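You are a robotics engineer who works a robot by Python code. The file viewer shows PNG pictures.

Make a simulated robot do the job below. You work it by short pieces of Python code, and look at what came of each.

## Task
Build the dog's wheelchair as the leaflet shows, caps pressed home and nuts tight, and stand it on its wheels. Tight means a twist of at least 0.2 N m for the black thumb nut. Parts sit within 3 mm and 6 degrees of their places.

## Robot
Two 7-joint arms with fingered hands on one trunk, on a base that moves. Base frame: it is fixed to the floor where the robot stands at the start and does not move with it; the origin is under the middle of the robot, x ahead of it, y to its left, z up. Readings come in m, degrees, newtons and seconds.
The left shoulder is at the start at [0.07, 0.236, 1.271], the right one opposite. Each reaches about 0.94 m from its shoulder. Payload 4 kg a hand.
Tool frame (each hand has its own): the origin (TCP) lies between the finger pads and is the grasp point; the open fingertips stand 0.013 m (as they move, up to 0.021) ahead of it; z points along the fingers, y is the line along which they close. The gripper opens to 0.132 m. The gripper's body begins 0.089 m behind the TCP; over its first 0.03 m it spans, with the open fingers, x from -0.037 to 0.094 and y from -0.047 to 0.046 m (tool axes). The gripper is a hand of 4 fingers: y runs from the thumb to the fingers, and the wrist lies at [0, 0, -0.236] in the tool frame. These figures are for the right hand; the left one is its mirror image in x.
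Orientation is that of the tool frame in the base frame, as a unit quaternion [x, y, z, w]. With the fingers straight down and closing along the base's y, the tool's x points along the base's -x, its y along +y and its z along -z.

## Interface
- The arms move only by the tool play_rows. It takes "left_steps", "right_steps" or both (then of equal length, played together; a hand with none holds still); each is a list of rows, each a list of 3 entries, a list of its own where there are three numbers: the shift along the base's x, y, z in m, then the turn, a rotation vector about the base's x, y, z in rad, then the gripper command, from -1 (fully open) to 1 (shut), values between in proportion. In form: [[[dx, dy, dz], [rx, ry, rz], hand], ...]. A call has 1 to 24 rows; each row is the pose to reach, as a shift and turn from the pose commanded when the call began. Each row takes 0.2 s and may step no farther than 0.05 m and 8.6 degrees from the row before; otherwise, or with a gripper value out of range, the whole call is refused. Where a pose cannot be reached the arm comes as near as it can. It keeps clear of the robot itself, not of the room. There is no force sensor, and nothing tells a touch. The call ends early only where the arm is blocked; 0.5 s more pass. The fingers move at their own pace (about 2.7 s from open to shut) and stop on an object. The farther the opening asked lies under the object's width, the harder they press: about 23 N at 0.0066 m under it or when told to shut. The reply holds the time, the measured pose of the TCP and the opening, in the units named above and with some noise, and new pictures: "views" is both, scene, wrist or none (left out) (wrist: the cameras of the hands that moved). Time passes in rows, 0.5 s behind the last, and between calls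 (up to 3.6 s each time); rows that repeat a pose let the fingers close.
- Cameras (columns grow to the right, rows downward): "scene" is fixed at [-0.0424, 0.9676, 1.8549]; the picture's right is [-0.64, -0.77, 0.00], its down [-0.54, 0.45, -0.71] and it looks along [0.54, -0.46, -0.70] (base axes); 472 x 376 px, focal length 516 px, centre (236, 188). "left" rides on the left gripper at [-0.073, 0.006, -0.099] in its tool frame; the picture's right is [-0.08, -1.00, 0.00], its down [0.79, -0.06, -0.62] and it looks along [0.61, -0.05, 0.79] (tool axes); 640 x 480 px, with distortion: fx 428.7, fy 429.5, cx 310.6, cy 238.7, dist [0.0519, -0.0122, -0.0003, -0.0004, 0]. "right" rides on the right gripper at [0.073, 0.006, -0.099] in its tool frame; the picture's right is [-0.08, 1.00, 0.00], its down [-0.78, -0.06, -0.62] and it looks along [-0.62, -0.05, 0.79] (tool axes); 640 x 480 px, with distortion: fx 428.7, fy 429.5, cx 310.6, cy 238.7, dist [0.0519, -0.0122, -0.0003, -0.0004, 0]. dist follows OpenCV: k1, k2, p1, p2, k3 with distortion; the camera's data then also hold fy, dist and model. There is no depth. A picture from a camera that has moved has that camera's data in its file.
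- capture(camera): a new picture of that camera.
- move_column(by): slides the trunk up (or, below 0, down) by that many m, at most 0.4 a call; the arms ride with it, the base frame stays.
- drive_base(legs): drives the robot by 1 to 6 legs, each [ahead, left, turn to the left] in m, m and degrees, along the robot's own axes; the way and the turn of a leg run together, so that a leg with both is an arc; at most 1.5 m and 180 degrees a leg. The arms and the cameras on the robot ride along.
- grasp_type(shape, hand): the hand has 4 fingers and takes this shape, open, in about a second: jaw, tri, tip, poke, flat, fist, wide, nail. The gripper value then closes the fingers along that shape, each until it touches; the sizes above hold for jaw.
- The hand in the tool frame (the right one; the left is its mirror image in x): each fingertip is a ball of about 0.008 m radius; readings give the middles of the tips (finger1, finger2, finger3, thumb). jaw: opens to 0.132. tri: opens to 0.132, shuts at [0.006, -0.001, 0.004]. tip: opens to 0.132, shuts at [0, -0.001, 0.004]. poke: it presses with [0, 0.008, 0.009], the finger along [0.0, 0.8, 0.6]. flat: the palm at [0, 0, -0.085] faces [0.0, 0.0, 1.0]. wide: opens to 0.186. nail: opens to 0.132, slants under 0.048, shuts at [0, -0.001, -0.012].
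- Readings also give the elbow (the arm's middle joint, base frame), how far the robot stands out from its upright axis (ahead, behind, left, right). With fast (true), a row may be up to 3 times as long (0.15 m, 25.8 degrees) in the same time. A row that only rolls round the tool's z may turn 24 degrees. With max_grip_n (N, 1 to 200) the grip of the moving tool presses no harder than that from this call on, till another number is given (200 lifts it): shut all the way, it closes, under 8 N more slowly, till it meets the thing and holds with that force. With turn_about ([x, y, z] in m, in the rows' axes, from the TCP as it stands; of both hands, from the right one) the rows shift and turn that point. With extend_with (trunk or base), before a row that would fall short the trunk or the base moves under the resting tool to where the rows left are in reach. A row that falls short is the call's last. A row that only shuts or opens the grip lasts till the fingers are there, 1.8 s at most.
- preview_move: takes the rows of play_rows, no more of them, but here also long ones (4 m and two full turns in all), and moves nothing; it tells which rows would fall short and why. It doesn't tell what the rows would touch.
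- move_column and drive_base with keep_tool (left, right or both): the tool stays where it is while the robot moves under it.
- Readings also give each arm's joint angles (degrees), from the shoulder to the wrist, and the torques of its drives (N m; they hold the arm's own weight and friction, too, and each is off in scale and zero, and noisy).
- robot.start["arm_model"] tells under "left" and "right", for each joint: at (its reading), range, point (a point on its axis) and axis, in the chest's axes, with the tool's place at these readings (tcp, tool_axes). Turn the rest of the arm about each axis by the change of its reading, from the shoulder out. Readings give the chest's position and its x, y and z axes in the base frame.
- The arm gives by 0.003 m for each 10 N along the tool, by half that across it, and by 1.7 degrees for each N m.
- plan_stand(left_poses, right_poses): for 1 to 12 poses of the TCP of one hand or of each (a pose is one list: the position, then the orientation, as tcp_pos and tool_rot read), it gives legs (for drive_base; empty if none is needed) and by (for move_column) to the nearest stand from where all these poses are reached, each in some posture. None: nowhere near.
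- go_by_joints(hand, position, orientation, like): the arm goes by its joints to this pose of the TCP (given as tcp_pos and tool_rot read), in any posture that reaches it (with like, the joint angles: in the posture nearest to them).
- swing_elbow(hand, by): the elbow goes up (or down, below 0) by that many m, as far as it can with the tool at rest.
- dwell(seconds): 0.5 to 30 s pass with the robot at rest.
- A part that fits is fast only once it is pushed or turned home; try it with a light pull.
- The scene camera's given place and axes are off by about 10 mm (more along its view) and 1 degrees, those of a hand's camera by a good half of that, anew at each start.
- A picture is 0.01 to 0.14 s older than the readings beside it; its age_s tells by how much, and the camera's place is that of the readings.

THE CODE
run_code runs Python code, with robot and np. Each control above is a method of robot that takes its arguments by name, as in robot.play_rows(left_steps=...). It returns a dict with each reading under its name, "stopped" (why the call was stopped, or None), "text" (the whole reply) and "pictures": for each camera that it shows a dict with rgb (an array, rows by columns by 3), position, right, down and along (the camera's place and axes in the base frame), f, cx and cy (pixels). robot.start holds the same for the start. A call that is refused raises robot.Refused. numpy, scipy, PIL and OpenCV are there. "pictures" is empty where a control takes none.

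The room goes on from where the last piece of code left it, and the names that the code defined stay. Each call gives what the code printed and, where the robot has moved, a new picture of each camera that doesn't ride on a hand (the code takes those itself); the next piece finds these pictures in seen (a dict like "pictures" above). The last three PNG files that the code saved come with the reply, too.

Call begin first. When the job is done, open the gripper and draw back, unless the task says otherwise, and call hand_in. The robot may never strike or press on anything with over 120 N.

Request:
begin()

```text
The code runs in /workdir/runs/start0.
time: 0.0
left_tcp_pos: [0.4308, 0.4581, 1.1204]
left_tool_rot: [0.0, 1.0, 0.0, -0.001]
left_gripper_width: 0.1318
left_shape: jaw
left_fingertips: [[-0.0231, 0.0736, 0.0048], [-0.0008, 0.0737, 0.0052], [0.0236, 0.0742, 0.0047], [-0.0002, -0.0764, 0.0047]]
left_joint angles: [-8.5, 135.1, 2.0, 112.4, -61.5, 36.8, -143.6]
left_joint torques: [10.41, 12.25, 6.18, -4.28, 0.03, 0.12, -0.04]
left_elbow: [0.1366, 0.4817, 1.5084]
right_tcp_pos: [0.4107, -0.0007, 1.1216]
right_tool_rot: [0.0, 1.0, -0.002, -0.002]
right_gripper_width: 0.1318
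right_shape: jaw
right_fingertips: [[0.023, 0.0737, 0.0058], [0.0005, 0.0743, 0.0053], [-0.0238, 0.0743, 0.0049], [0.0001, -0.0754, 0.0039]]
right_joint angles: [119.7, 14.3, -92.2, 111.8, -83.7, 28.5, 98.6]
right_joint torques: [17.49, 1.23, 9.12, -1.3, -0.13, 0.04, -0.13]
right_elbow: [0.3725, -0.2923, 1.4408]
trunk travel left (down, up): [-0.75, 0.19]
robot x, y, heading: [-0.0055, -0.0003, -0.0]
stands out: [0.53, 0.288, 0.563, 0.347]
chest position: [0.0037, 0.0011, 1.2698]
chest axes: [[1.0, 0.0, -0.0029], [0.0, 1.0, -0.0015], [0.0029, 0.0015, 1.0]]
at 0 s; pictures: scene
```

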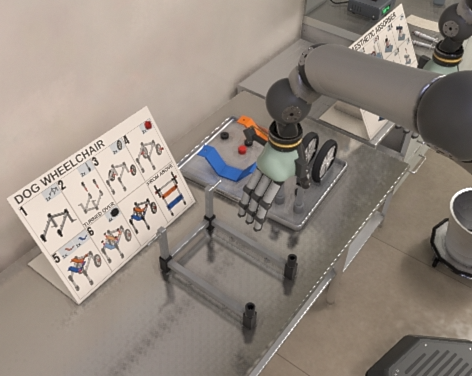

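```python
from PIL import Image
import cv2, json
print({k:v for k,v in robot.start.items() if k not in('pictures','text')})
def save(p,name,scale=1):
    im=Image.fromarray(p['rgb'])
    if scale!=1: im=im.resize((int(im.width*scale),int(im.height*scale)),Image.LANCZOS)
    im.save(name)
for c in ['left','right','scene']:
    r=robot.capture(camera=c)
    p=r['pictures'][c]
    print({k:v for k,v in p.items() if k!='rgb'})
    save(p,c+'.png',3 if c=='scene' else 1.5)
```

```text
{'stopped': None, 'time': 0.0, 'left_tcp_pos': [0.4308, 0.4581, 1.1204], 'left_tool_rot': [0.0, 1.0, 0.0, -0.001], 'left_gripper_width': 0.1318, 'left_shape': 'jaw', 'left_fingertips': [[-0.0231, 0.0736, 0.0048], [-0.0008, 0.0737, 0.0052], [0.0236, 0.0742, 0.0047], [-0.0002, -0.0764, 0.0047]], 'left_joint angles': [-8.5, 135.1, 2.0, 112.4, -61.5, 36.8, -143.6], 'left_joint torques': [10.41, 12.25, 6.18, -4.28, 0.03, 0.12, -0.04], 'left_elbow': [0.1366, 0.4817, 1.5084], 'right_tcp_pos': [0.4107, -0.0007, 1.1216], 'right_tool_rot': [0.0, 1.0, -0.002, -0.002], 'right_gripper_width': 0.1318, 'right_shape': 'jaw', 'right_fingertips': [[0.023, 0.0737, 0.0058], [0.0005, 0.0743, 0.0053], [-0.0238, 0.0743, 0.0049], [0.0001, -0.0754, 0.0039]], 'right_joint angles': [119.7, 14.3, -92.2, 111.8, -83.7, 28.5, 98.6], 'right_joint torques': [17.49, 1.23, 9.12, -1.3, -0.13, 0.04, -0.13], 'right_elbow': [0.3725, -0.2923, 1.4408], 'trunk travel left (down, up)': [-0.75, 0.19], 'robot x, y, heading': [-0.0055, -0.0003, -0.0], 'stands out': [0.53, 0.288, 0.563, 0.347], 'chest position': [0.0037, 0.0011, 1.2698], 'chest axes': [[1.0, 0.0, -0.0029], [0.0, 1.0, -0.0015], [0.0029, 0.0015, 1.0]], 'arm_model': {'left': {'at': [-8.47, 135.06, 2.01, 112.37, -61.53, 36.83, -143.57], 'range': [[-66.0, 170.0], [-23.0, 147.0],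 [-147.0, 147.0], [2.0, 144.0], [-84.0, 84.0], [-115.0, 115.0], [-172.0, 172.0]], 'point': [[0.0663, 0.1604, 0.0007], [0.0663, 0.2336, 0.0008], [0.0769, 0.3071, 0.0739], [0.1329, 0.4778, 0.2407], [0.394, 0.4164, 0.1538], [0.4222, 0.4544, 0.0912], [0.4225, 0.4545, 0.0362]], 'axis': [[0.0, -1.0, -0.0015], [0.9895, 0.0002, -0.1444], [-0.1022, -0.7053, -0.7015], [-0.0672, 0.7084, -0.7026], [-0.4723, -0.6429, -0.603], [-0.8046, 0.5938, -0.0028], [-0.0049, -0.0019, 1.0]], 'slides': [False, False, False, False, False, False, False], 'tcp': [0.4234, 0.4548, -0.1451], 'tool_axes': [[-1.0, 0.0, -0.0049], [0.0, 1.0, 0.0019], [0.0049, 0.0019, -1.0]]}, 'right': {'at': [119.69, 14.25, -92.23, 111.82, -83.66, 28.46, 98.61], 'range': [[-66.0, 170.0], [-23.0, 147.0], [-147.0, 147.0], [2.0, 144.0], [-84.0, 84.0], [-115.0, 115.0], [-172.0, 172.0]], 'point': [[0.0663, -0.1642, 0.0002], [0.0663, -0.2374, 0.0001], [0.1539, -0.2631, 0.0504], [0.3656, -0.2928, 0.1704], [0.3658, -0.0111, 0.1587], [0.4031, -0.0054, 0.0899], [0.4034, -0.0052, 0.0349]], 'axis': [[0.0, -1.0, -0.0015], [0.4978, 0.0013, -0.8673], [0.8406, -0.2469, 0.4821], [-0.4891, 0.0364, 0.8715], [0.8669, 0.1307, 0.4811], [-0.1498, 0.9887, 0.0013], [0.0049, 0.002, -1.0]], 'slides': [False, False, False, False, False, False, False], 'tcp': [0.4042, -0.0049, -0.1464], 'tool_axes': [[-1.0, -0.0001, -0.0049], [-0.0002, 1.0, 0.002], [0.0049, 0.002, -1.0]]}}}
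{'position': array([0.5025, 0.4644, 1.2195]), 'right': array([ 0.0775, -0.997 ,  0.0013]), 'down': array([-0.7831, -0.0601,  0.619 ]), 'along': array([-0.617 , -0.049 , -0.7854]), 'f': 428.7, 'cx': 310.6, 'cy': 238.7, 'fy': 429.5, 'dist': array([ 0.0519, -0.0122, -0.0003, -0.0004,  0.    ]), 'model': 'radial', 'age_s': 0.082}
{'position': array([0.3372, 0.0046, 1.2205]), 'right': array([ 0.0761,  0.9971, -0.0013]), 'down': array([ 0.7849, -0.059 ,  0.6168]), 'along': array([ 0.615 , -0.048 , -0.7871]), 'f': 428.7, 'cx': 310.6, 'cy': 238.7, 'fy': 429.5, 'dist': array([ 0.0519, -0.0122, -0.0003, -0.0004,  0.    ]), 'model': 'radial', 'age_s': 0.11}
{'position': array([-0.0424,  0.9676,  1.8549]), 'right': array([-0.6432, -0.7657,  0.    ]), 'down': array([-0.5399,  0.4534, -0.7092]), 'along': array([ 0.543 , -0.4561, -0.705 ]), 'f': 516.5, 'cx': 236.0, 'cy': 188.0, 'age_s': 0.093}
at 0 s; pictures: left.png, right.png, scene.png
```

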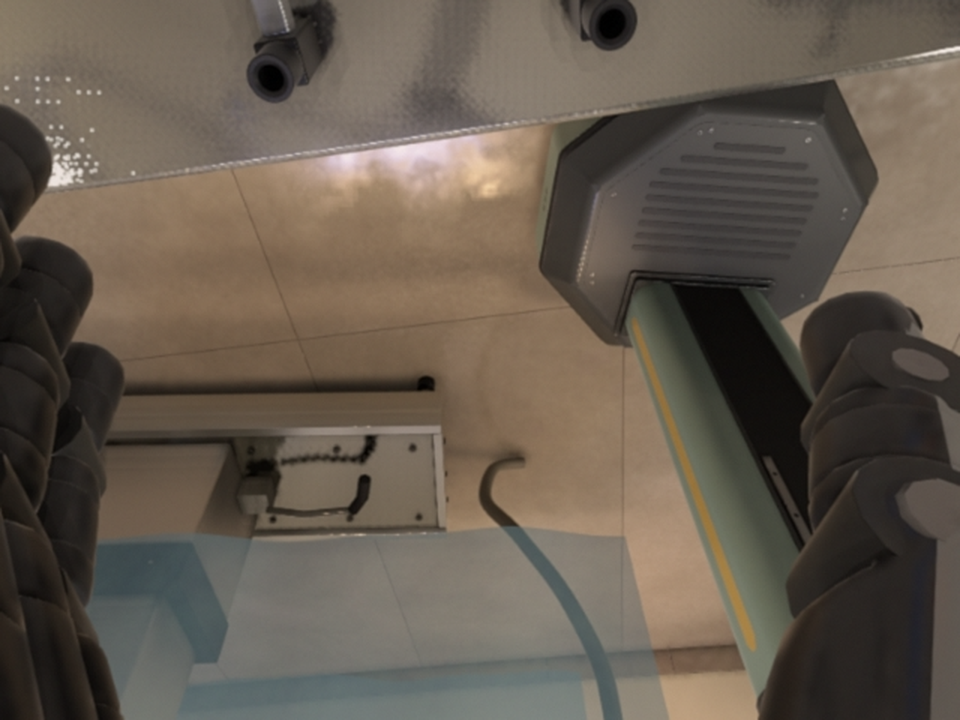

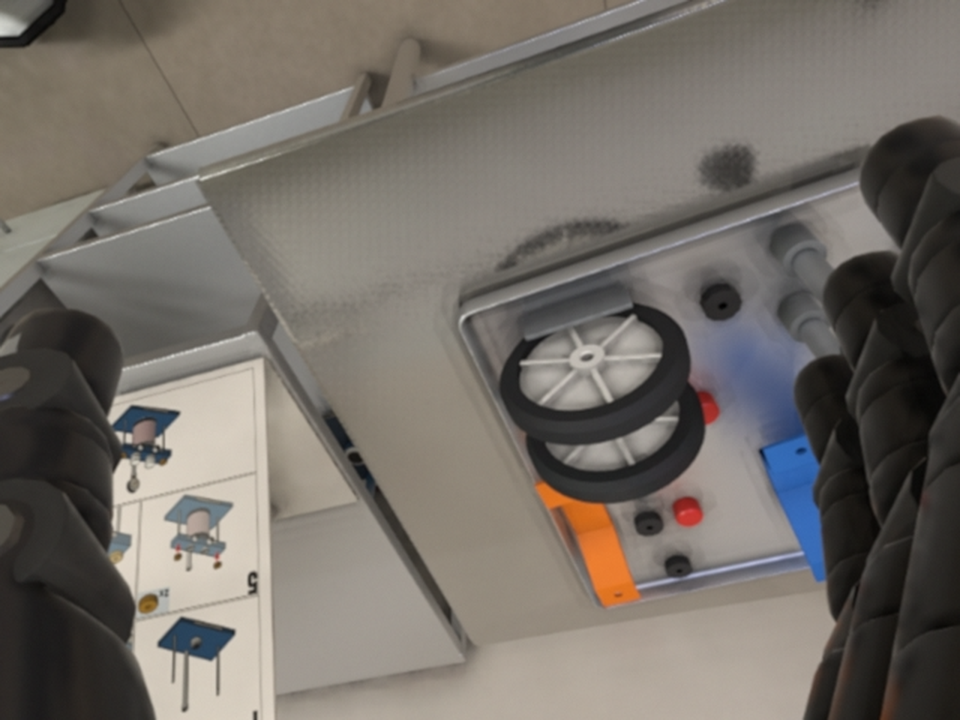

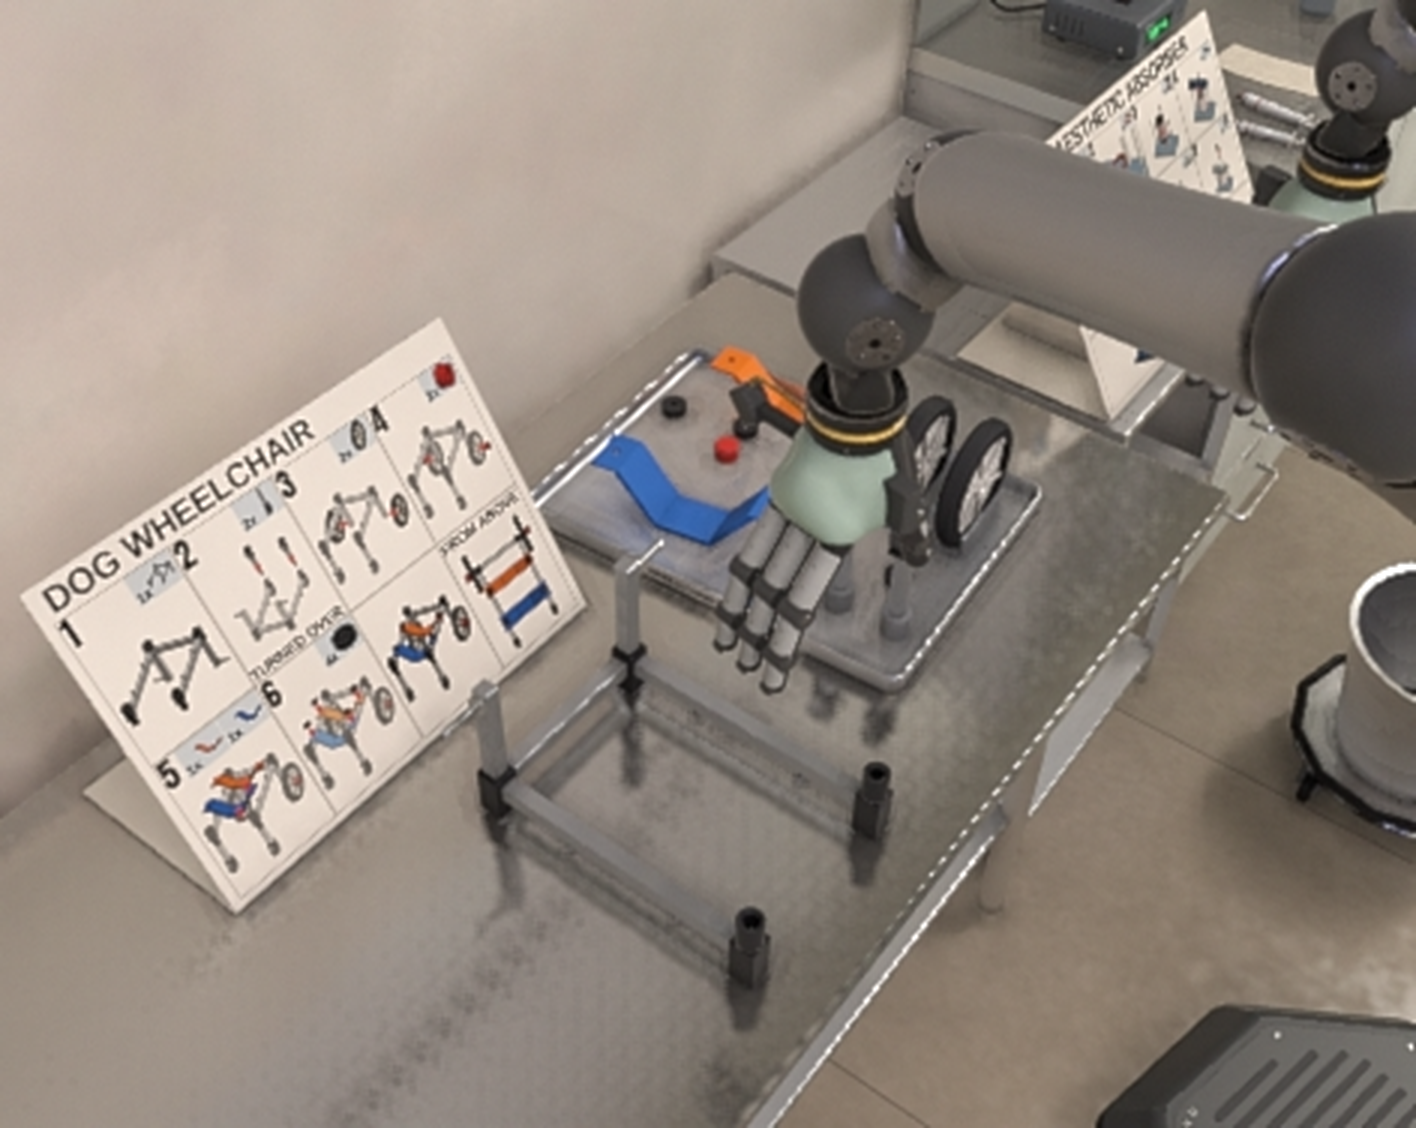

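```python
from scipy.spatial.transform import Rotation as R, Slerp
import time
np.set_printoptions(precision=4,suppress=True,linewidth=160)
A=np.array
last=robot.start
cmd={h:[A(last[h+'_tcp_pos']),R.from_quat(last[h+'_tool_rot'])] for h in('left','right')}
grip={'left':-1.0,'right':-1.0}
def upd(r):
    global last
    if 'left_tcp_pos' in r: last=r
    return r
def meas(h,r=None):
    r=r or last
    return A(r[h+'_tcp_pos']),R.from_quat(r[h+'_tool_rot'])
def sync(h):
    cmd[h]=list(meas(h))
def st(h=None):
    for k in ([h] if h else ['left','right']):
        p,q=meas(k)
        print(k,'t',last['time'],'p',p,'dp',(p-cmd[k][0])*1000,'dr',np.degrees((q*cmd[k][1].inv()).as_rotvec()).round(2),'w',last[k+'_gripper_width'],'J',last[k+'_joint angles'])
def ori(z,y):
    z=A(z,float);z/=np.linalg.norm(z);y=A(y,float);y=y-z*(y@z);y/=np.linalg.norm(y)
    return R.from_matrix(np.c_[np.cross(y,z),y,z])
def down(yaw):
    # fingers straight down, tool y at angle yaw (deg) from base +x
    a=np.radians(yaw);return ori([0,0,-1],[np.cos(a),np.sin(a),0])
def interp(p0,q0,p1,q1,n):
    rv=(q1*q0.inv()).as_rotvec()
    return [(p0+(p1-p0)*i/n,R.from_rotvec(rv*i/n)*q0) for i in range(1,n+1)]
def nrows(p0,q0,p1,q1,v,w):
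    return max(1,int(np.ceil(np.linalg.norm(p1-p0)/v-1e-9)),int(np.ceil(np.degrees((q1*q0.inv()).magnitude())/w-1e-9)))
def play(paths,quiet=False,**kw):
    # paths: {hand:[(p,q,g),...]} absolute
    n=len(next(iter(paths.values())));r=None
    for i in range(0,n,24):
        a={}
        for h,P in paths.items():
            p0,q0=cmd[h]
            a[h+'_steps']=[[list(map(float,p-p0)),list(map(float,(q*q0.inv()).as_rotvec())),float(g)] for p,q,g in P[i:i+24]]
        r=upd(robot.play_rows(**a,**kw))
        for h,P in paths.items():
            p,q,g=P[i:i+24][-1];cmd[h]=[A(p),q];grip[h]=g
        bad=r['stopped']
        for h in paths:
            pm,qm=meas(h)
            if np.linalg.norm(pm-cmd[h][0])>0.012 or np.degrees((qm*cmd[h][1].inv()).magnitude())>5: bad=bad or 'far from aim'
        if bad:
            print('STOPPED',bad);print(r['text'][:600])
            for h in paths: st(h);sync(h)
            return False
    return True
def mv(h,p=None,q=None,g=None,v=0.04,w=8,d=None,hold=0,**kw):
    p0,q0=cmd[h]
    p1=A(p,float) if p is not None else p0.copy()
    if d is not None:p1=p1+A(d,float)
    q1=q if q is not None else q0
    g=grip[h] if g is None else g
    P=[(a,b,g) for a,b in interp(p0,q0,p1,q1,nrows(p0,q0,p1,q1,v,w))]
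    P+= [P[-1]]*hold
    return play({h:P},**kw)
def prev(h,poses):
    p0,q0=cmd[h]
    r=robot.preview_move(**{h+'_steps':[[list(map(float,A(p)-p0)),list(map(float,(q*q0.inv()).as_rotvec())),float(grip[h])] for p,q in poses]})
    print(r['text']);return r
def gj(h,p,q,like=None):
    kw={} if like is None else {'like':list(map(float,like))}
    r=upd(robot.go_by_joints(hand=h,position=list(map(float,p)),orientation=list(map(float,q.as_quat())),**kw))
    cmd[h]=[A(p,float),q]
    if r['stopped']: print('STOPPED',r['text'][:500]);sync(h)
    st(h)
pics={}
def cap(c,name=None,scale=1.5,crop=None):
    r=robot.capture(camera=c);upd(r);p=r['pictures'][c]
    if c!='scene': p['tcp']=meas(c);p['cmd']=(cmd[c][0].copy(),cmd[c][1]);p['tips']=A(last[c+'_fingertips'])
    p['cam']=c
    if name:
        pics[name]=p;show(name,scale,crop)
    return p
def show(name,scale=1.5,crop=None,out=None):
    im=Image.fromarray(pics[name]['rgb'])
    if crop: im=im.crop(crop)
    im=im.resize((int(im.width*scale),int(im.height*scale)),Image.BICUBIC);im.save((out or name)+'.png')
def KD(p):
    K=A([[p['f'],0,p['cx']],[0,p.get('fy',p['f']),p['cy']],[0,0,1.]]);D=A(p.get('dist',np.zeros(5)),float);return K,D
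def ray(p,u,v):
    if isinstance(p,str):p=pics[p]
    K,D=KD(p);x,y=cv2.undistortPoints(A([[[u,v]]],float),K,D)[0,0]
    d=p['along']+x*p['right']+y*p['down'];return A(p['position']),d/np.linalg.norm(d)
def onz(p,u,v,z):
    o,d=ray(p,u,v);return o+d*(z-o[2])/d[2]
def proj(p,X):
    if isinstance(p,str):p=pics[p]
    K,D=KD(p);X=np.atleast_2d(A(X,float))-p['position']
    C=np.c_[X@p['right'],X@p['down'],X@p['along']]
    return cv2.projectPoints(C,np.zeros(3),np.zeros(3),K,D)[0][:,0]
def tri(obs):
    M=np.zeros((3,3));b=np.zeros(3)
    rs=[ray(*o) for o in obs]
    for o,d in rs:
        P=np.eye(3)-np.outer(d,d);M+=P;b+=P@o
    X=np.linalg.solve(M,b)
    return X,[round(float(np.linalg.norm(np.cross(X-o,d)))*1000,1) for o,d in rs]
cap('scene','s0');cap('left','l0');cap('right','r0')
print(tri([('s0',749/3,918/3),('l0',270/1.5,75/1.5)]))
print(tri([('s0',876/3,773/3),('l0',611/1.5,22/1.5)]))
print(tri([('s0',727/3,447/3),('r0',688/1.5,510/1.5)]))
print(tri([('s0',1227/3,492/3),('r0',200/1.5,178/1.5)]))
print(robot.preview_move(left_steps=[[[0,0,0],[0,0,1.5],-1],[[0,0,0],[0,0,3.0],-1]])['text'])
print(robot.preview_move(left_steps=[[[0,0,0],[0,0,-1.5],-1],[[0,0,0],[0,0,-3.0],-1]])['text'])
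```

```text
(array([0.4073, 0.5515, 0.8868]), [0.2, 0.2])
(array([0.4423, 0.3909, 0.8867]), [1.3, 1.3])
(array([0.8626, 0.1796, 0.82  ]), [7.6, 7.6])
(array([ 0.5078, -0.1908,  0.7933]), [6.3, 6.3])
every row is in reach
left fingertips at the last pose, as now bent (base frame): [[0.396, 0.387, 1.117], [0.418, 0.384, 1.117], [0.441, 0.381, 1.117], [0.439, 0.532, 1.118]]
left hand would fall short: row 1, 2 (row 1: joint 2, 7 at its end (1 is at the shoulder); short by 0.001 m and 51.0 degrees; another posture of the arm reaches the last pose; with extend_with the robot looks for a place from which the rows are in reach)
left fingertips at the last pose, as now bent (base frame): [[0.416, 0.381, 1.117], [0.439, 0.384, 1.117], [0.462, 0.387, 1.117], [0.418, 0.532, 1.118]]
at 0 s; pictures: scene, s0.png, l0.png, r0.png
```

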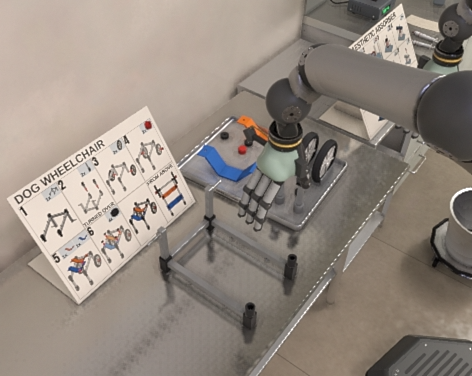

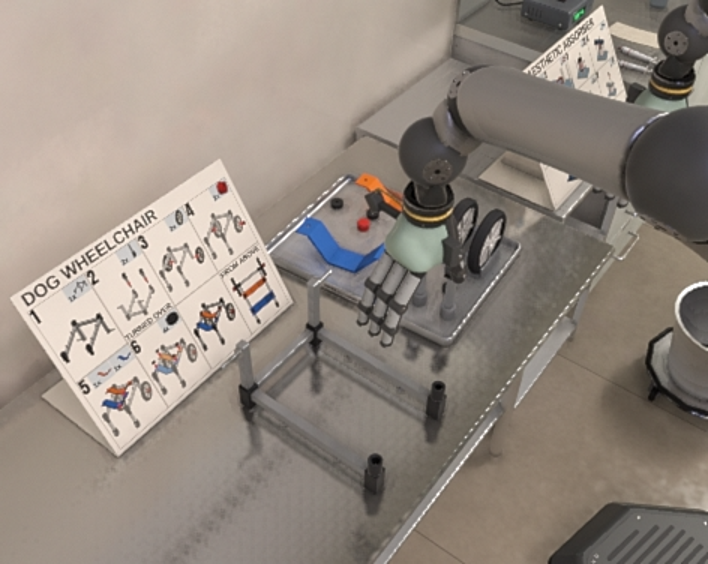

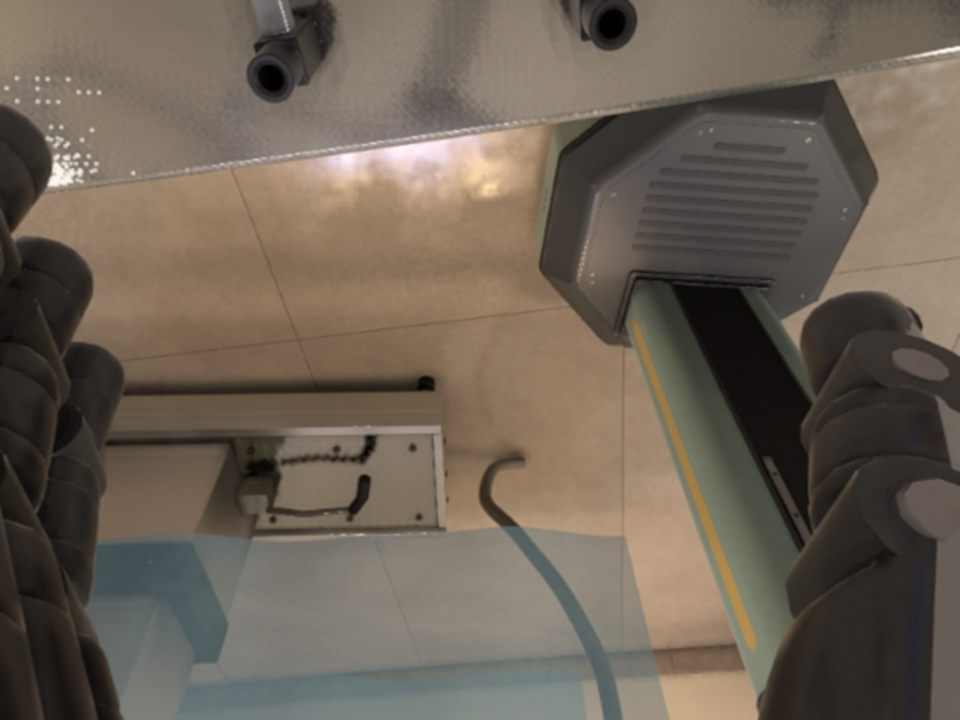

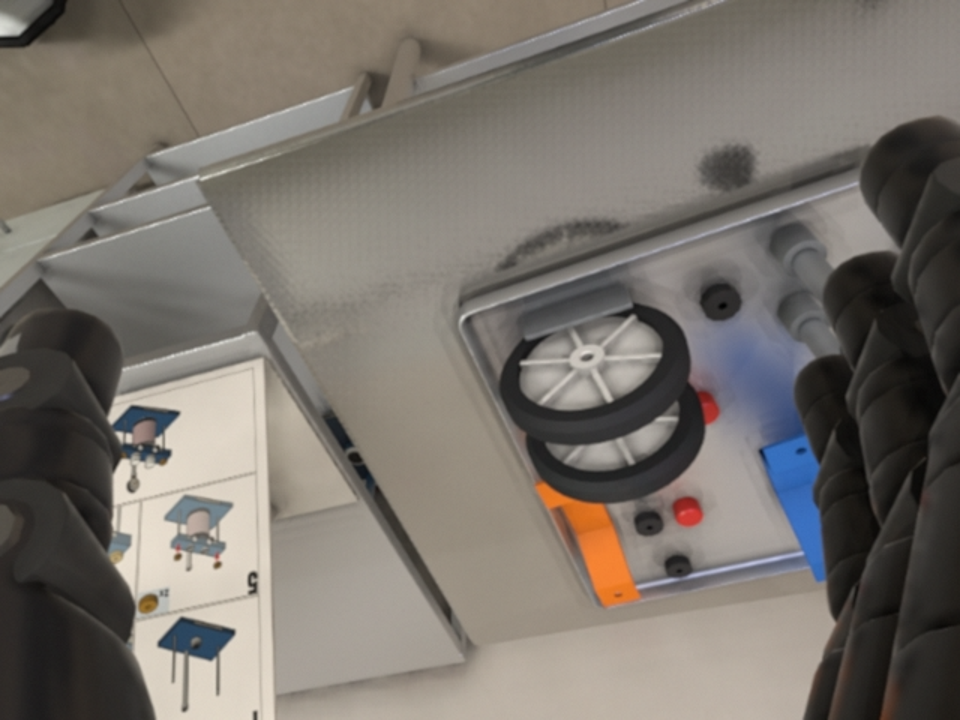

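```python
for u,v in[(237,910),(587,607),(85,792)]: print(onz('s0',u/3,v/3,0.80))
mv('left',q=down(180),w=8)
mv('left',q=down(-80),p=[0.52,0.62,1.15],w=8)
st()
cap('left','l1',2)
```

```text
[0.7126 0.8184 0.8   ]
[0.7993 0.409  0.8   ]
[0.8989 0.8613 0.8   ]
left t 6.0 p [0.5191 0.6203 1.1497] dp [-0.9  0.3 -0.3] dr [0.1  0.12 0.1 ] w 0.1318 J [-36.9, 138.3, 6.5, 60.1, -74.2, 51.6, 7.4]
right t 6.0 p [ 0.4111 -0.0009  1.1218] dp [ 0.4 -0.2  0.2] dr [0. 0. 0.] w 0.1318 J [119.8, 14.3, -92.1, 111.9, -83.8, 28.7, 98.6]
at 6 s; pictures: scene, l1.png
```

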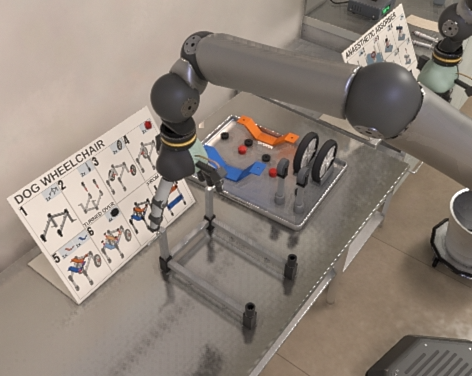

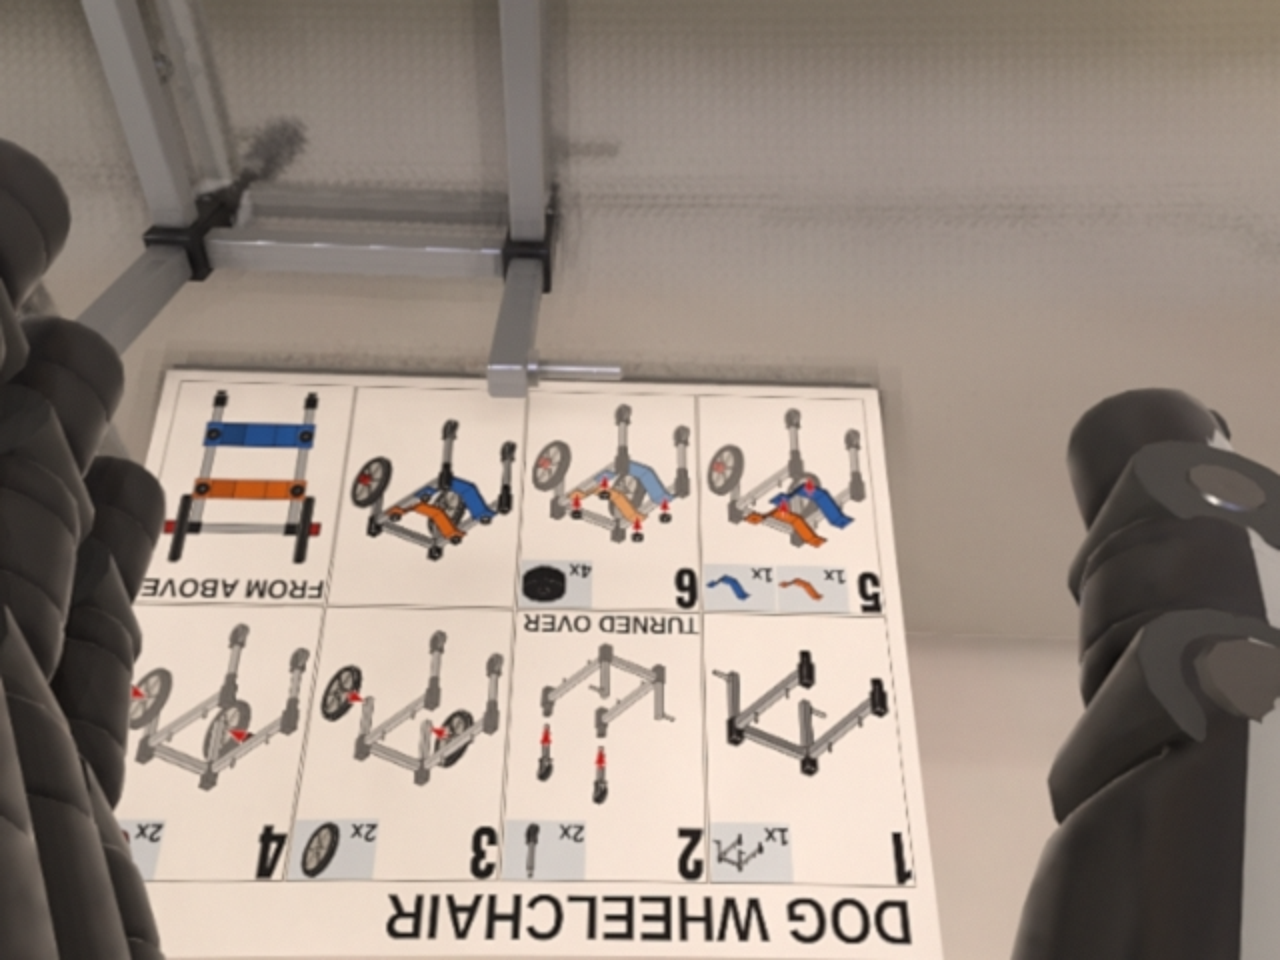

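```python
def showr(name,scale=2,crop=None,out=None):
    im=Image.fromarray(pics[name]['rgb'])
    if crop: im=im.crop(crop)
    im=im.resize((int(im.width*scale),int(im.height*scale)),Image.BICUBIC).rotate(180);im.save((out or name)+'.png')
print(tri([('s0',237/3,910/3),('l1',879/2,388/2)]))
print(tri([('s0',587/3,607/3),('l1',170/2,369/2)]))
print(tri([('s0',24/3,596/3),('l1',945/2,975/2)]))
print(tri([('s0',486/3,686/3),('l1',508/2,382/2)]))
qq=R.from_rotvec(np.radians(-12)*A([-np.sin(np.radians(12)),np.cos(np.radians(12)),0]))*down(-78)
print(qq.as_matrix())
prev('left',[([0.68,0.70,1.03],qq),([0.72,0.52,1.03],qq)])
```

```text
(array([0.6823, 0.8195, 0.8226]), [11.9, 11.9])
(array([0.741 , 0.4376, 0.8606]), [9.6, 9.6])
(array([0.8327, 0.8528, 1.0753]), [6.1, 6.1])
(array([0.6365, 0.6052, 0.9691]), [9.2, 9.2])
[[ 0.9568  0.2079  0.2034]
 [ 0.2034 -0.9781  0.0432]
 [ 0.2079  0.     -0.9781]]
left hand would fall short: row 1, 2 (row 1: joint 1 at its end (1 is at the shoulder); short by 0.041 m and 2.0 degrees; another posture of the arm reaches the last pose; with extend_with the robot looks for a place from which the rows are in reach)
left fingertips at the last pose, as now bent (base frame): [[0.712, 0.442, 1.022], [0.734, 0.447, 1.027], [0.756, 0.451, 1.032], [0.703, 0.593, 1.028]]
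at 6 s; pictures: scene
```

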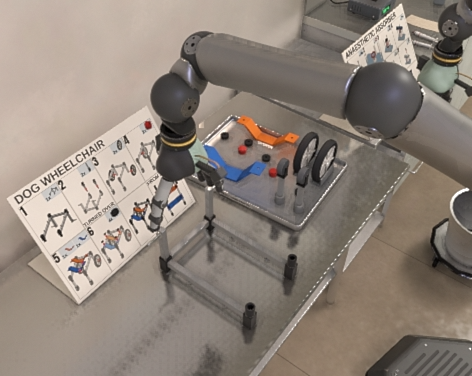

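```python
for u,v in[(60,189),(500,125),(950,50)]: print('edge',onz('l0',u/1.5,v/1.5,0.81))
for u,v in[(200,178),(720,0)]: print('edge r',onz('r0',u/1.5,v/1.5,0.81))
for u,v in[(555,150),(540,270),(625,345),(835,82),(877,178)]: print('base',onz('l0',u/1.5,v/1.5,0.2),onz('l0',u/1.5,v/1.5,0.1))
for u,v in[(990,905),(1140,680)]: print('leg',onz('s0',u/3,v/3,0.0))
AM=robot.start['arm_model']
def chest(r=None):
    r=r or last
    return A(r['chest position']),A(r['chest axes']).T
def fk(h,J,ch=None,full=False):
    m=AM[h];Rm=np.eye(3);t=np.zeros(3);pts=[];axs=[]
    for i in range(7):
        a=A(m['axis'][i]);a=a/np.linalg.norm(a);p=A(m['point'][i])
        pts.append(Rm@p+t);axs.append(Rm@a)
        Ri=R.from_rotvec(a*np.radians(J[i]-m['at'][i])).as_matrix()
        t=Rm@(p-Ri@p)+t;Rm=Rm@Ri
    P=Rm@A(m['tcp'])+t;Q=Rm@A(m['tool_axes']).T
    c,C=ch or chest()
    if full: return C@P+c,C@Q,A(pts)@C.T+c,A(axs)@C.T
    return C@P+c,R.from_matrix(C@Q)
for h in('left','right'):
    p,q=fk(h,last[h+'_joint angles']);print(p,meas(h)[0],np.degrees((q*meas(h)[1].inv()).magnitude()))
def ik(h,p,q,J0,ch=None,it=60,center=0.0):
    lo,hi=A(AM[h]['range']).T;J=np.clip(A(J0,float),lo+2,hi-2);Qd=q.as_matrix();p=A(p)
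    for k in range(it):
        P,Q,pts,axs=fk(h,J,ch,True)
        e=np.r_[p-P,0.3*R.from_matrix(Qd@Q.T).as_rotvec()]
        if np.linalg.norm(e)<3e-4 and (center==0 or k>25):break
        Jm=np.r_[np.cross(axs,P-pts).T,0.3*axs.T]
        Ji=Jm.T@np.linalg.inv(Jm@Jm.T+1e-3*np.eye(6))
        d=Ji@e
        if center and k<25:
            x=(J-(lo+hi)/2)/((hi-lo)/2)
            d+=(np.eye(7)-np.linalg.pinv(Jm)@Jm)@(-center*x**3)
        d=np.clip(d,-0.3,0.3)
        J=np.clip(J+np.degrees(d),lo+1,hi-1)
    return J,np.linalg.norm(e)
def iks(h,p,q,ch=None,n=12):
    lo,hi=A(AM[h]['range']).T;out=[];rng=np.random.default_rng(0)
    for i in range(n):
        J,e=ik(h,p,q,lo+(hi-lo)*rng.uniform(.15,.85,7),ch,center=0.5)
        if e<1e-3 and not any(np.abs(J-o[1]).max()<15 for o in out):
            out.append((np.minimum(J-lo,hi-J).min(),J,fk(h,J,ch,True)[2][3]))
    out.sort(key=lambda o:-o[0]);return out
t=time.time()
for o in iks('left',[0.68,0.70,1.03],qq): print(round(o[0]),o[1].round(),o[2])
print(time.time()-t)
```

```text
edge [0.3015 0.7167 0.81  ]
edge [0.3678 0.4319 0.81  ]
edge [0.4269 0.1781 0.81  ]
edge r [ 0.4948 -0.1837  0.81  ]
edge r [0.4166 0.1399 0.81  ]
base [0.1346 0.2913 0.2   ] [0.0985 0.2743 0.1   ]
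base [-0.0851  0.2821  0.2   ] [-0.1427  0.2642  0.1   ]
base [-0.2415  0.0889  0.2   ] [-0.3145  0.0521  0.1   ]
base [ 0.2629 -0.1057  0.2   ] [ 0.2394 -0.1616  0.1   ]
base [ 0.1239 -0.2376  0.2   ] [ 0.0867 -0.3065  0.1   ]
leg [ 0.6192 -0.1002  0.    ]
leg [ 0.7485 -0.5877  0.    ]
[0.5172 0.6164 1.1527] [0.5191 0.6203 1.1497] 0.15128399548712962
[ 0.4086 -0.0051  1.123 ] [ 0.4111 -0.0009  1.1218] 0.2767604705097013
0.6146249771118164
at 6 s; pictures: none, as the robot has not moved
```

```python
mv('left',p=[0.45,0.42,1.17],q=down(-90))
r=upd(robot.drive_base(legs=[[0,0,12.5],[0.10,0.25,0]]))
print(r['text'])
sync('left');sync('right')
cap('left','l2',1.5);cap('right','r2',1.5)
```

```text
time: 10.9
left_tcp_pos: [0.3935, 0.7738, 1.1705]
left_tool_rot: [0.994, 0.109, -0.002, 0.004]
left_gripper_width: 0.1318
left_shape: jaw
left_fingertips: [[-0.0231, 0.0736, 0.0048], [-0.0008, 0.0737, 0.0052], [0.0236, 0.0742, 0.0047], [-0.0002, -0.0764, 0.0047]]
left_joint angles: [-11.9, 135.1, 17.0, 108.9, -72.8, 41.0, 37.5]
left_joint torques: [11.65, 11.69, 7.02, -3.65, -0.02, 0.33, 0.0]
left_elbow: [0.0904, 0.7602, 1.5125]
right_tcp_pos: [0.4473, 0.3539, 1.1212]
right_tool_rot: [-0.107, 0.994, -0.002, 0.0]
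right_gripper_width: 0.1318
right_shape: jaw
right_fingertips: [[0.023, 0.0737, 0.0058], [0.0005, 0.0743, 0.0053], [-0.0238, 0.0743, 0.0049], [0.0001, -0.0754, 0.0039]]
right_joint angles: [119.7, 14.7, -92.1, 112.4, -83.7, 28.5, 98.7]
right_joint torques: [17.71, 2.21, 9.06, -0.91, -0.2, 0.01, -0.14]
right_elbow: [0.467, 0.0588, 1.4394]
trunk travel left (down, up): [-0.75, 0.19]
robot x, y, heading: [0.0447, 0.2645, 12.4]
stands out: [0.504, 0.288, 0.566, 0.344]
chest position: [0.0487, 0.2748, 1.2697]
chest axes: [[0.977, 0.2133, -0.0044], [-0.2133, 0.977, -0.0055], [0.0032, 0.0063, 1.0]]
at 11 s; pictures: scene, l2.png, r2.png
```

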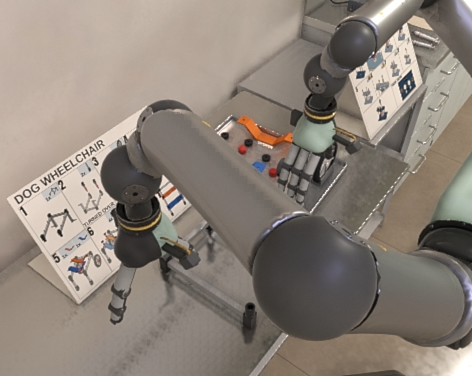

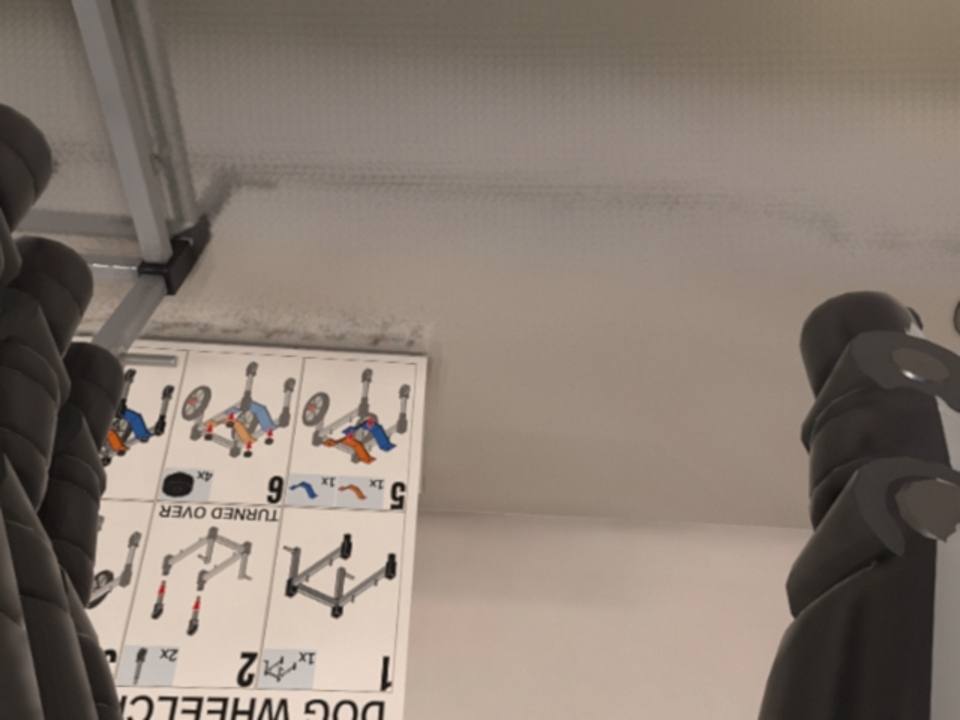

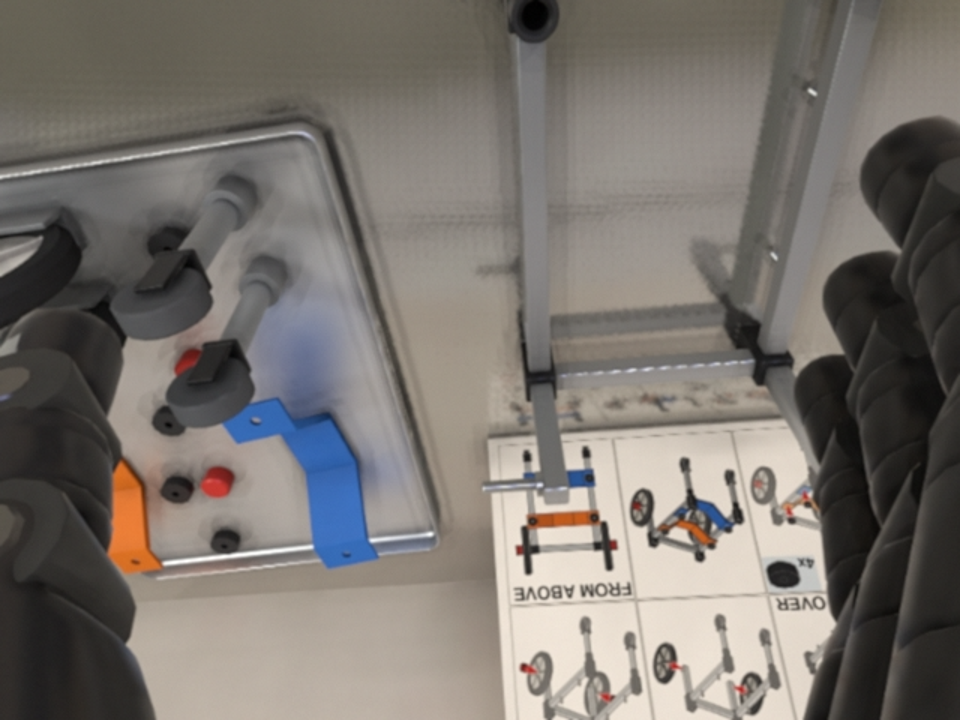

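```python
TH=12.5
U=A([np.cos(np.radians(TH)),np.sin(np.radians(TH)),0]);V=A([-U[1],U[0],0]);Z=A([0,0,1.])
def W(u,v,z): return U*u+V*v+Z*z
def Wi(p): p=A(p);return A([p@U,p@V,p[2]])
def rot(ax,deg): ax=A(ax,float);return R.from_rotvec(ax/np.linalg.norm(ax)*np.radians(deg))
print(tri([('l2',428/1.5,356/1.5),('l1',879/2,388/2)]))
print(tri([('r2',489/1.5,436/1.5),('l1',170/2,369/2)]))
qL=rot(V,-12)*down(-90+TH)
for p in([0.66,0.70,1.03],[0.70,0.52,1.03]):
    for o in iks('left',p,qL): print(round(o[0]),o[1].round(),o[2])
prev('left',[([0.66,0.70,1.06],qL),([0.70,0.52,1.06],qL)])
```

```text
(array([0.6773, 0.821 , 0.8062]), [0.7, 0.7])
(array([0.7592, 0.4176, 0.8258]), [2.2, 2.2])
7 [ 105.   34. -107.   68.  -77.    8.   35.] [0.3187 0.7441 1.3404]
8 [ 106.   12. -109.   64.  -76.   11.   52.] [0.3819 0.6323 1.3534]
left hand would fall short: row 2 (row 2: joint 1, 2 at its end (1 is at the shoulder); short by 0.184 m and 0.0 degrees; another posture of the arm reaches the last pose; with extend_with the robot looks for a place from which the rows are in reach)
left fingertips at the last pose, as now bent (base frame): [[0.695, 0.44, 1.051], [0.717, 0.445, 1.056], [0.739, 0.45, 1.06], [0.684, 0.592, 1.057]]
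at 11 s; pictures: scene
```

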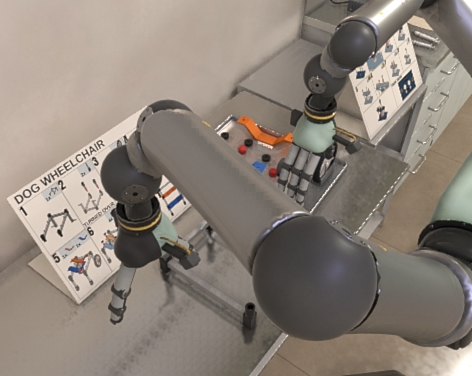

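```python
p=A([0.48,0.72,1.15])
S=iks('left',p,qL,n=20)
for o in S: print(round(o[0]),o[1].round(),o[2])
Jl=[o[1] for o in S if o[1][2]<-50][0]
gj('left',p,qL,like=Jl)
prev('left',[([0.66,0.70,1.06],qL),([0.70,0.52,1.06],qL)])
```

```text
10 [-21. 137.  26. 112. -59.  29.  55.] [0.1324 0.7637 1.5058]
1 [ 141.   56. -124.  109.  -83.   19.   49.] [0.1533 0.8154 1.4259]
1 [147. -22. 131. 113.  55.  30.  95.] [0.2814 0.4552 1.5342]
left t 17.2 p [0.48   0.7203 1.1501] dp [0.  0.3 0.1] dr [-0.03 -0.01 -0.15] w 0.1319 J [140.3, 56.7, -122.6, 109.1, -83.9, 18.8, 47.5]
every row is in reach
left fingertips at the last pose, as now bent (base frame): [[0.695, 0.443, 1.05], [0.717, 0.448, 1.055], [0.739, 0.453, 1.06], [0.684, 0.594, 1.056]]
at 17 s; pictures: scene
```

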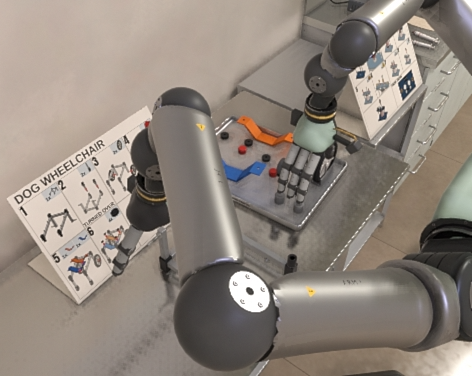

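```python
mv('left',p=W(0.84,0.54,1.07),q=qL)
cap('left','lf1');showr('lf1',2.2)
mv('left',p=W(0.84,0.36,1.07))
cap('left','lf2');showr('lf2',2.2)
st('left')
```

```text
left t 21.9 p [0.7434 0.5361 1.0705] dp [1.2296 2.8242 0.5   ] dr [-0.03 -0.01 -0.15] w 0.1319 J [111.2, 3.5, -123.3, 47.3, -70.9, 28.5, 46.0]
at 22 s; pictures: scene, lf1.png, lf2.png
```

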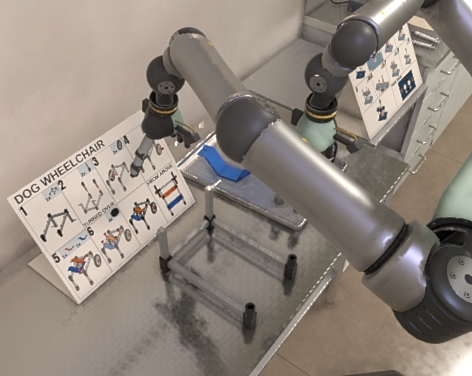

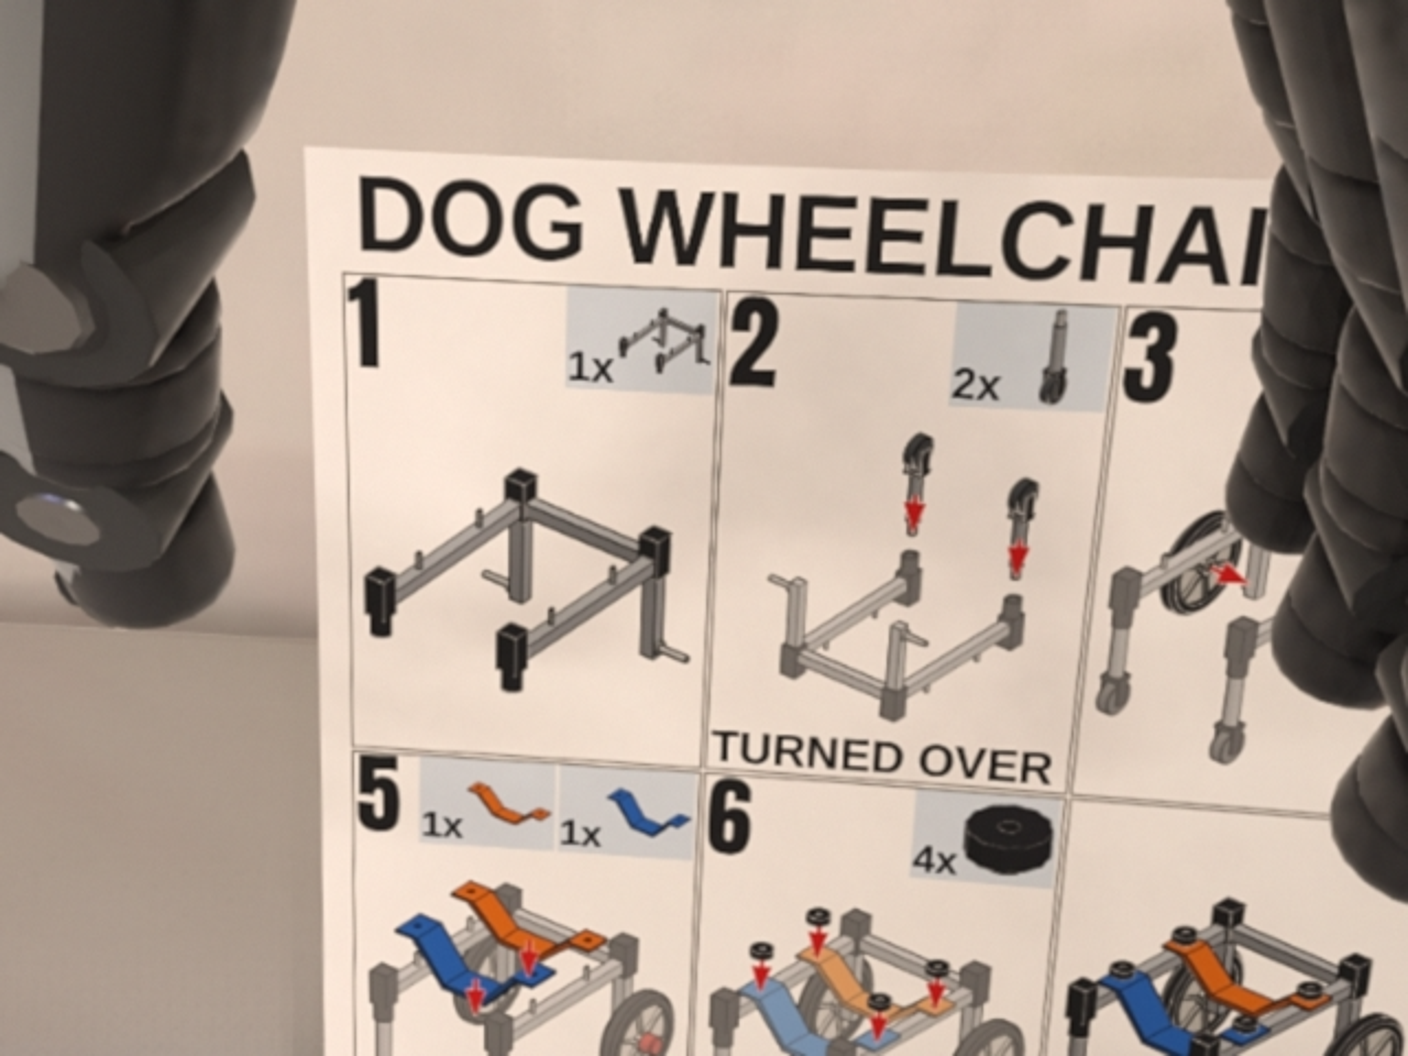

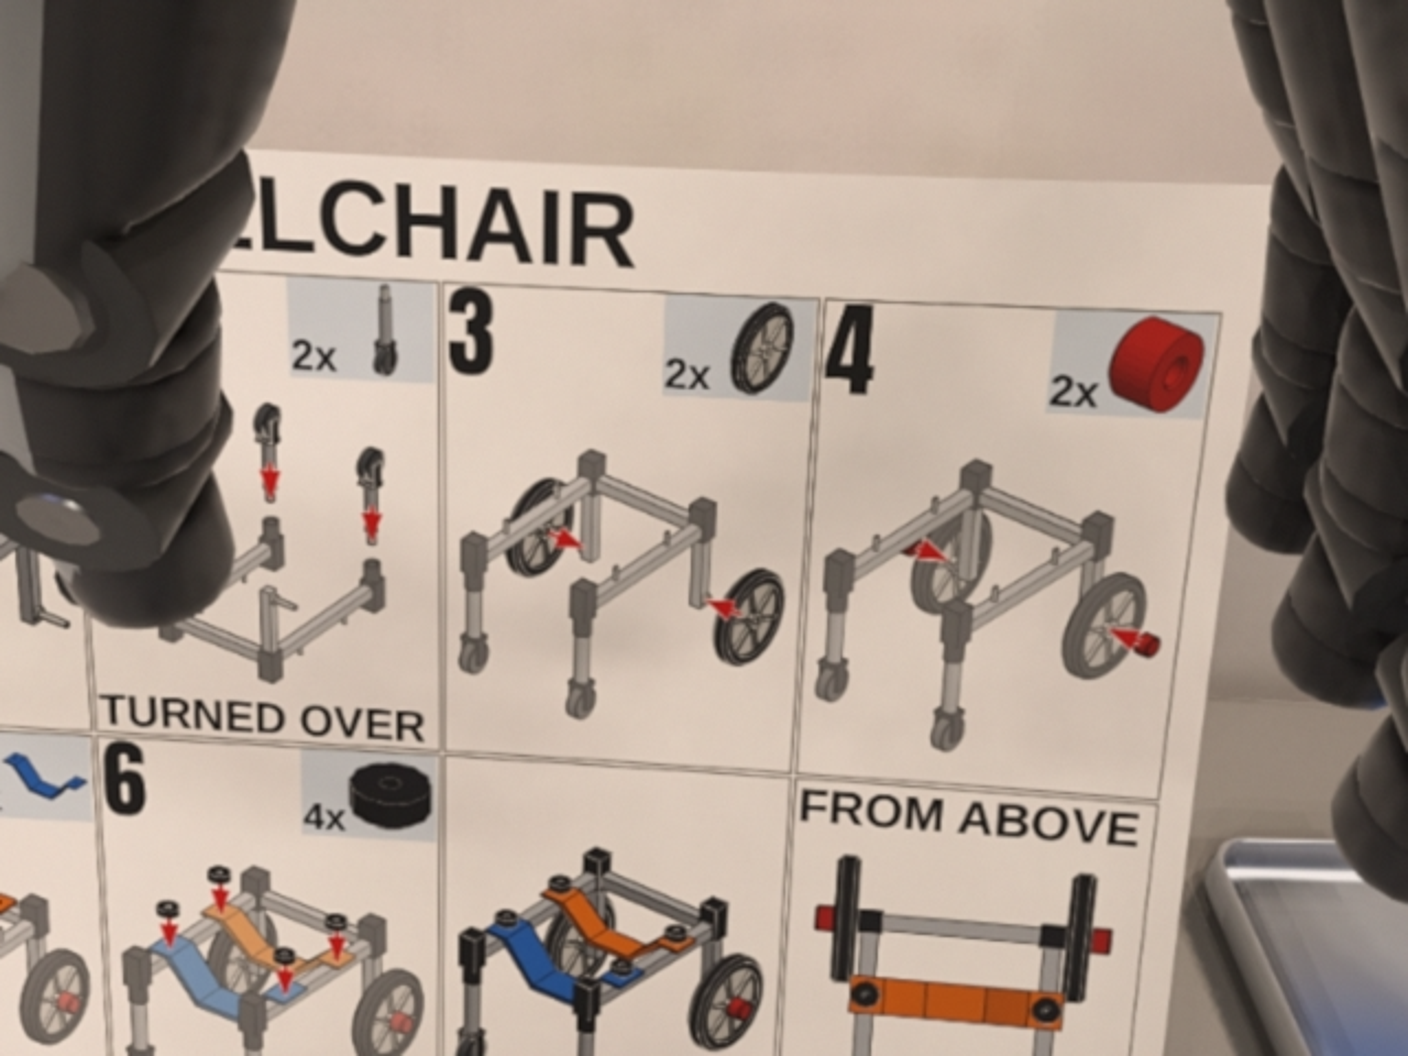

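```python
qL2=down(-90+TH)
mv('left',p=W(0.82,0.36,1.02),q=qL2)
cap('left','lf3');showr('lf3',2.2)
st('left')
mv('left',p=W(0.82,0.55,1.02))
cap('left','lf4');showr('lf4',2.2)
st('left')
```

```text
left t 23.4 p [0.7262 0.5293 1.0237] dp [3.5555 0.353  3.7   ] dr [ 0.21 -0.9  -0.1 ] w 0.1319 J [106.4, -7.6, -145.4, 33.3, -66.1, 55.4, 45.7]
left t 25.7 p [0.68   0.7145 1.0235] dp [-1.5209  0.0567  3.5   ] dr [ 0.11 -1.03 -0.1 ] w 0.1319 J [108.7, 13.1, -142.3, 41.0, -68.8, 46.9, 29.0]
at 26 s; pictures: scene, lf3.png, lf4.png
```

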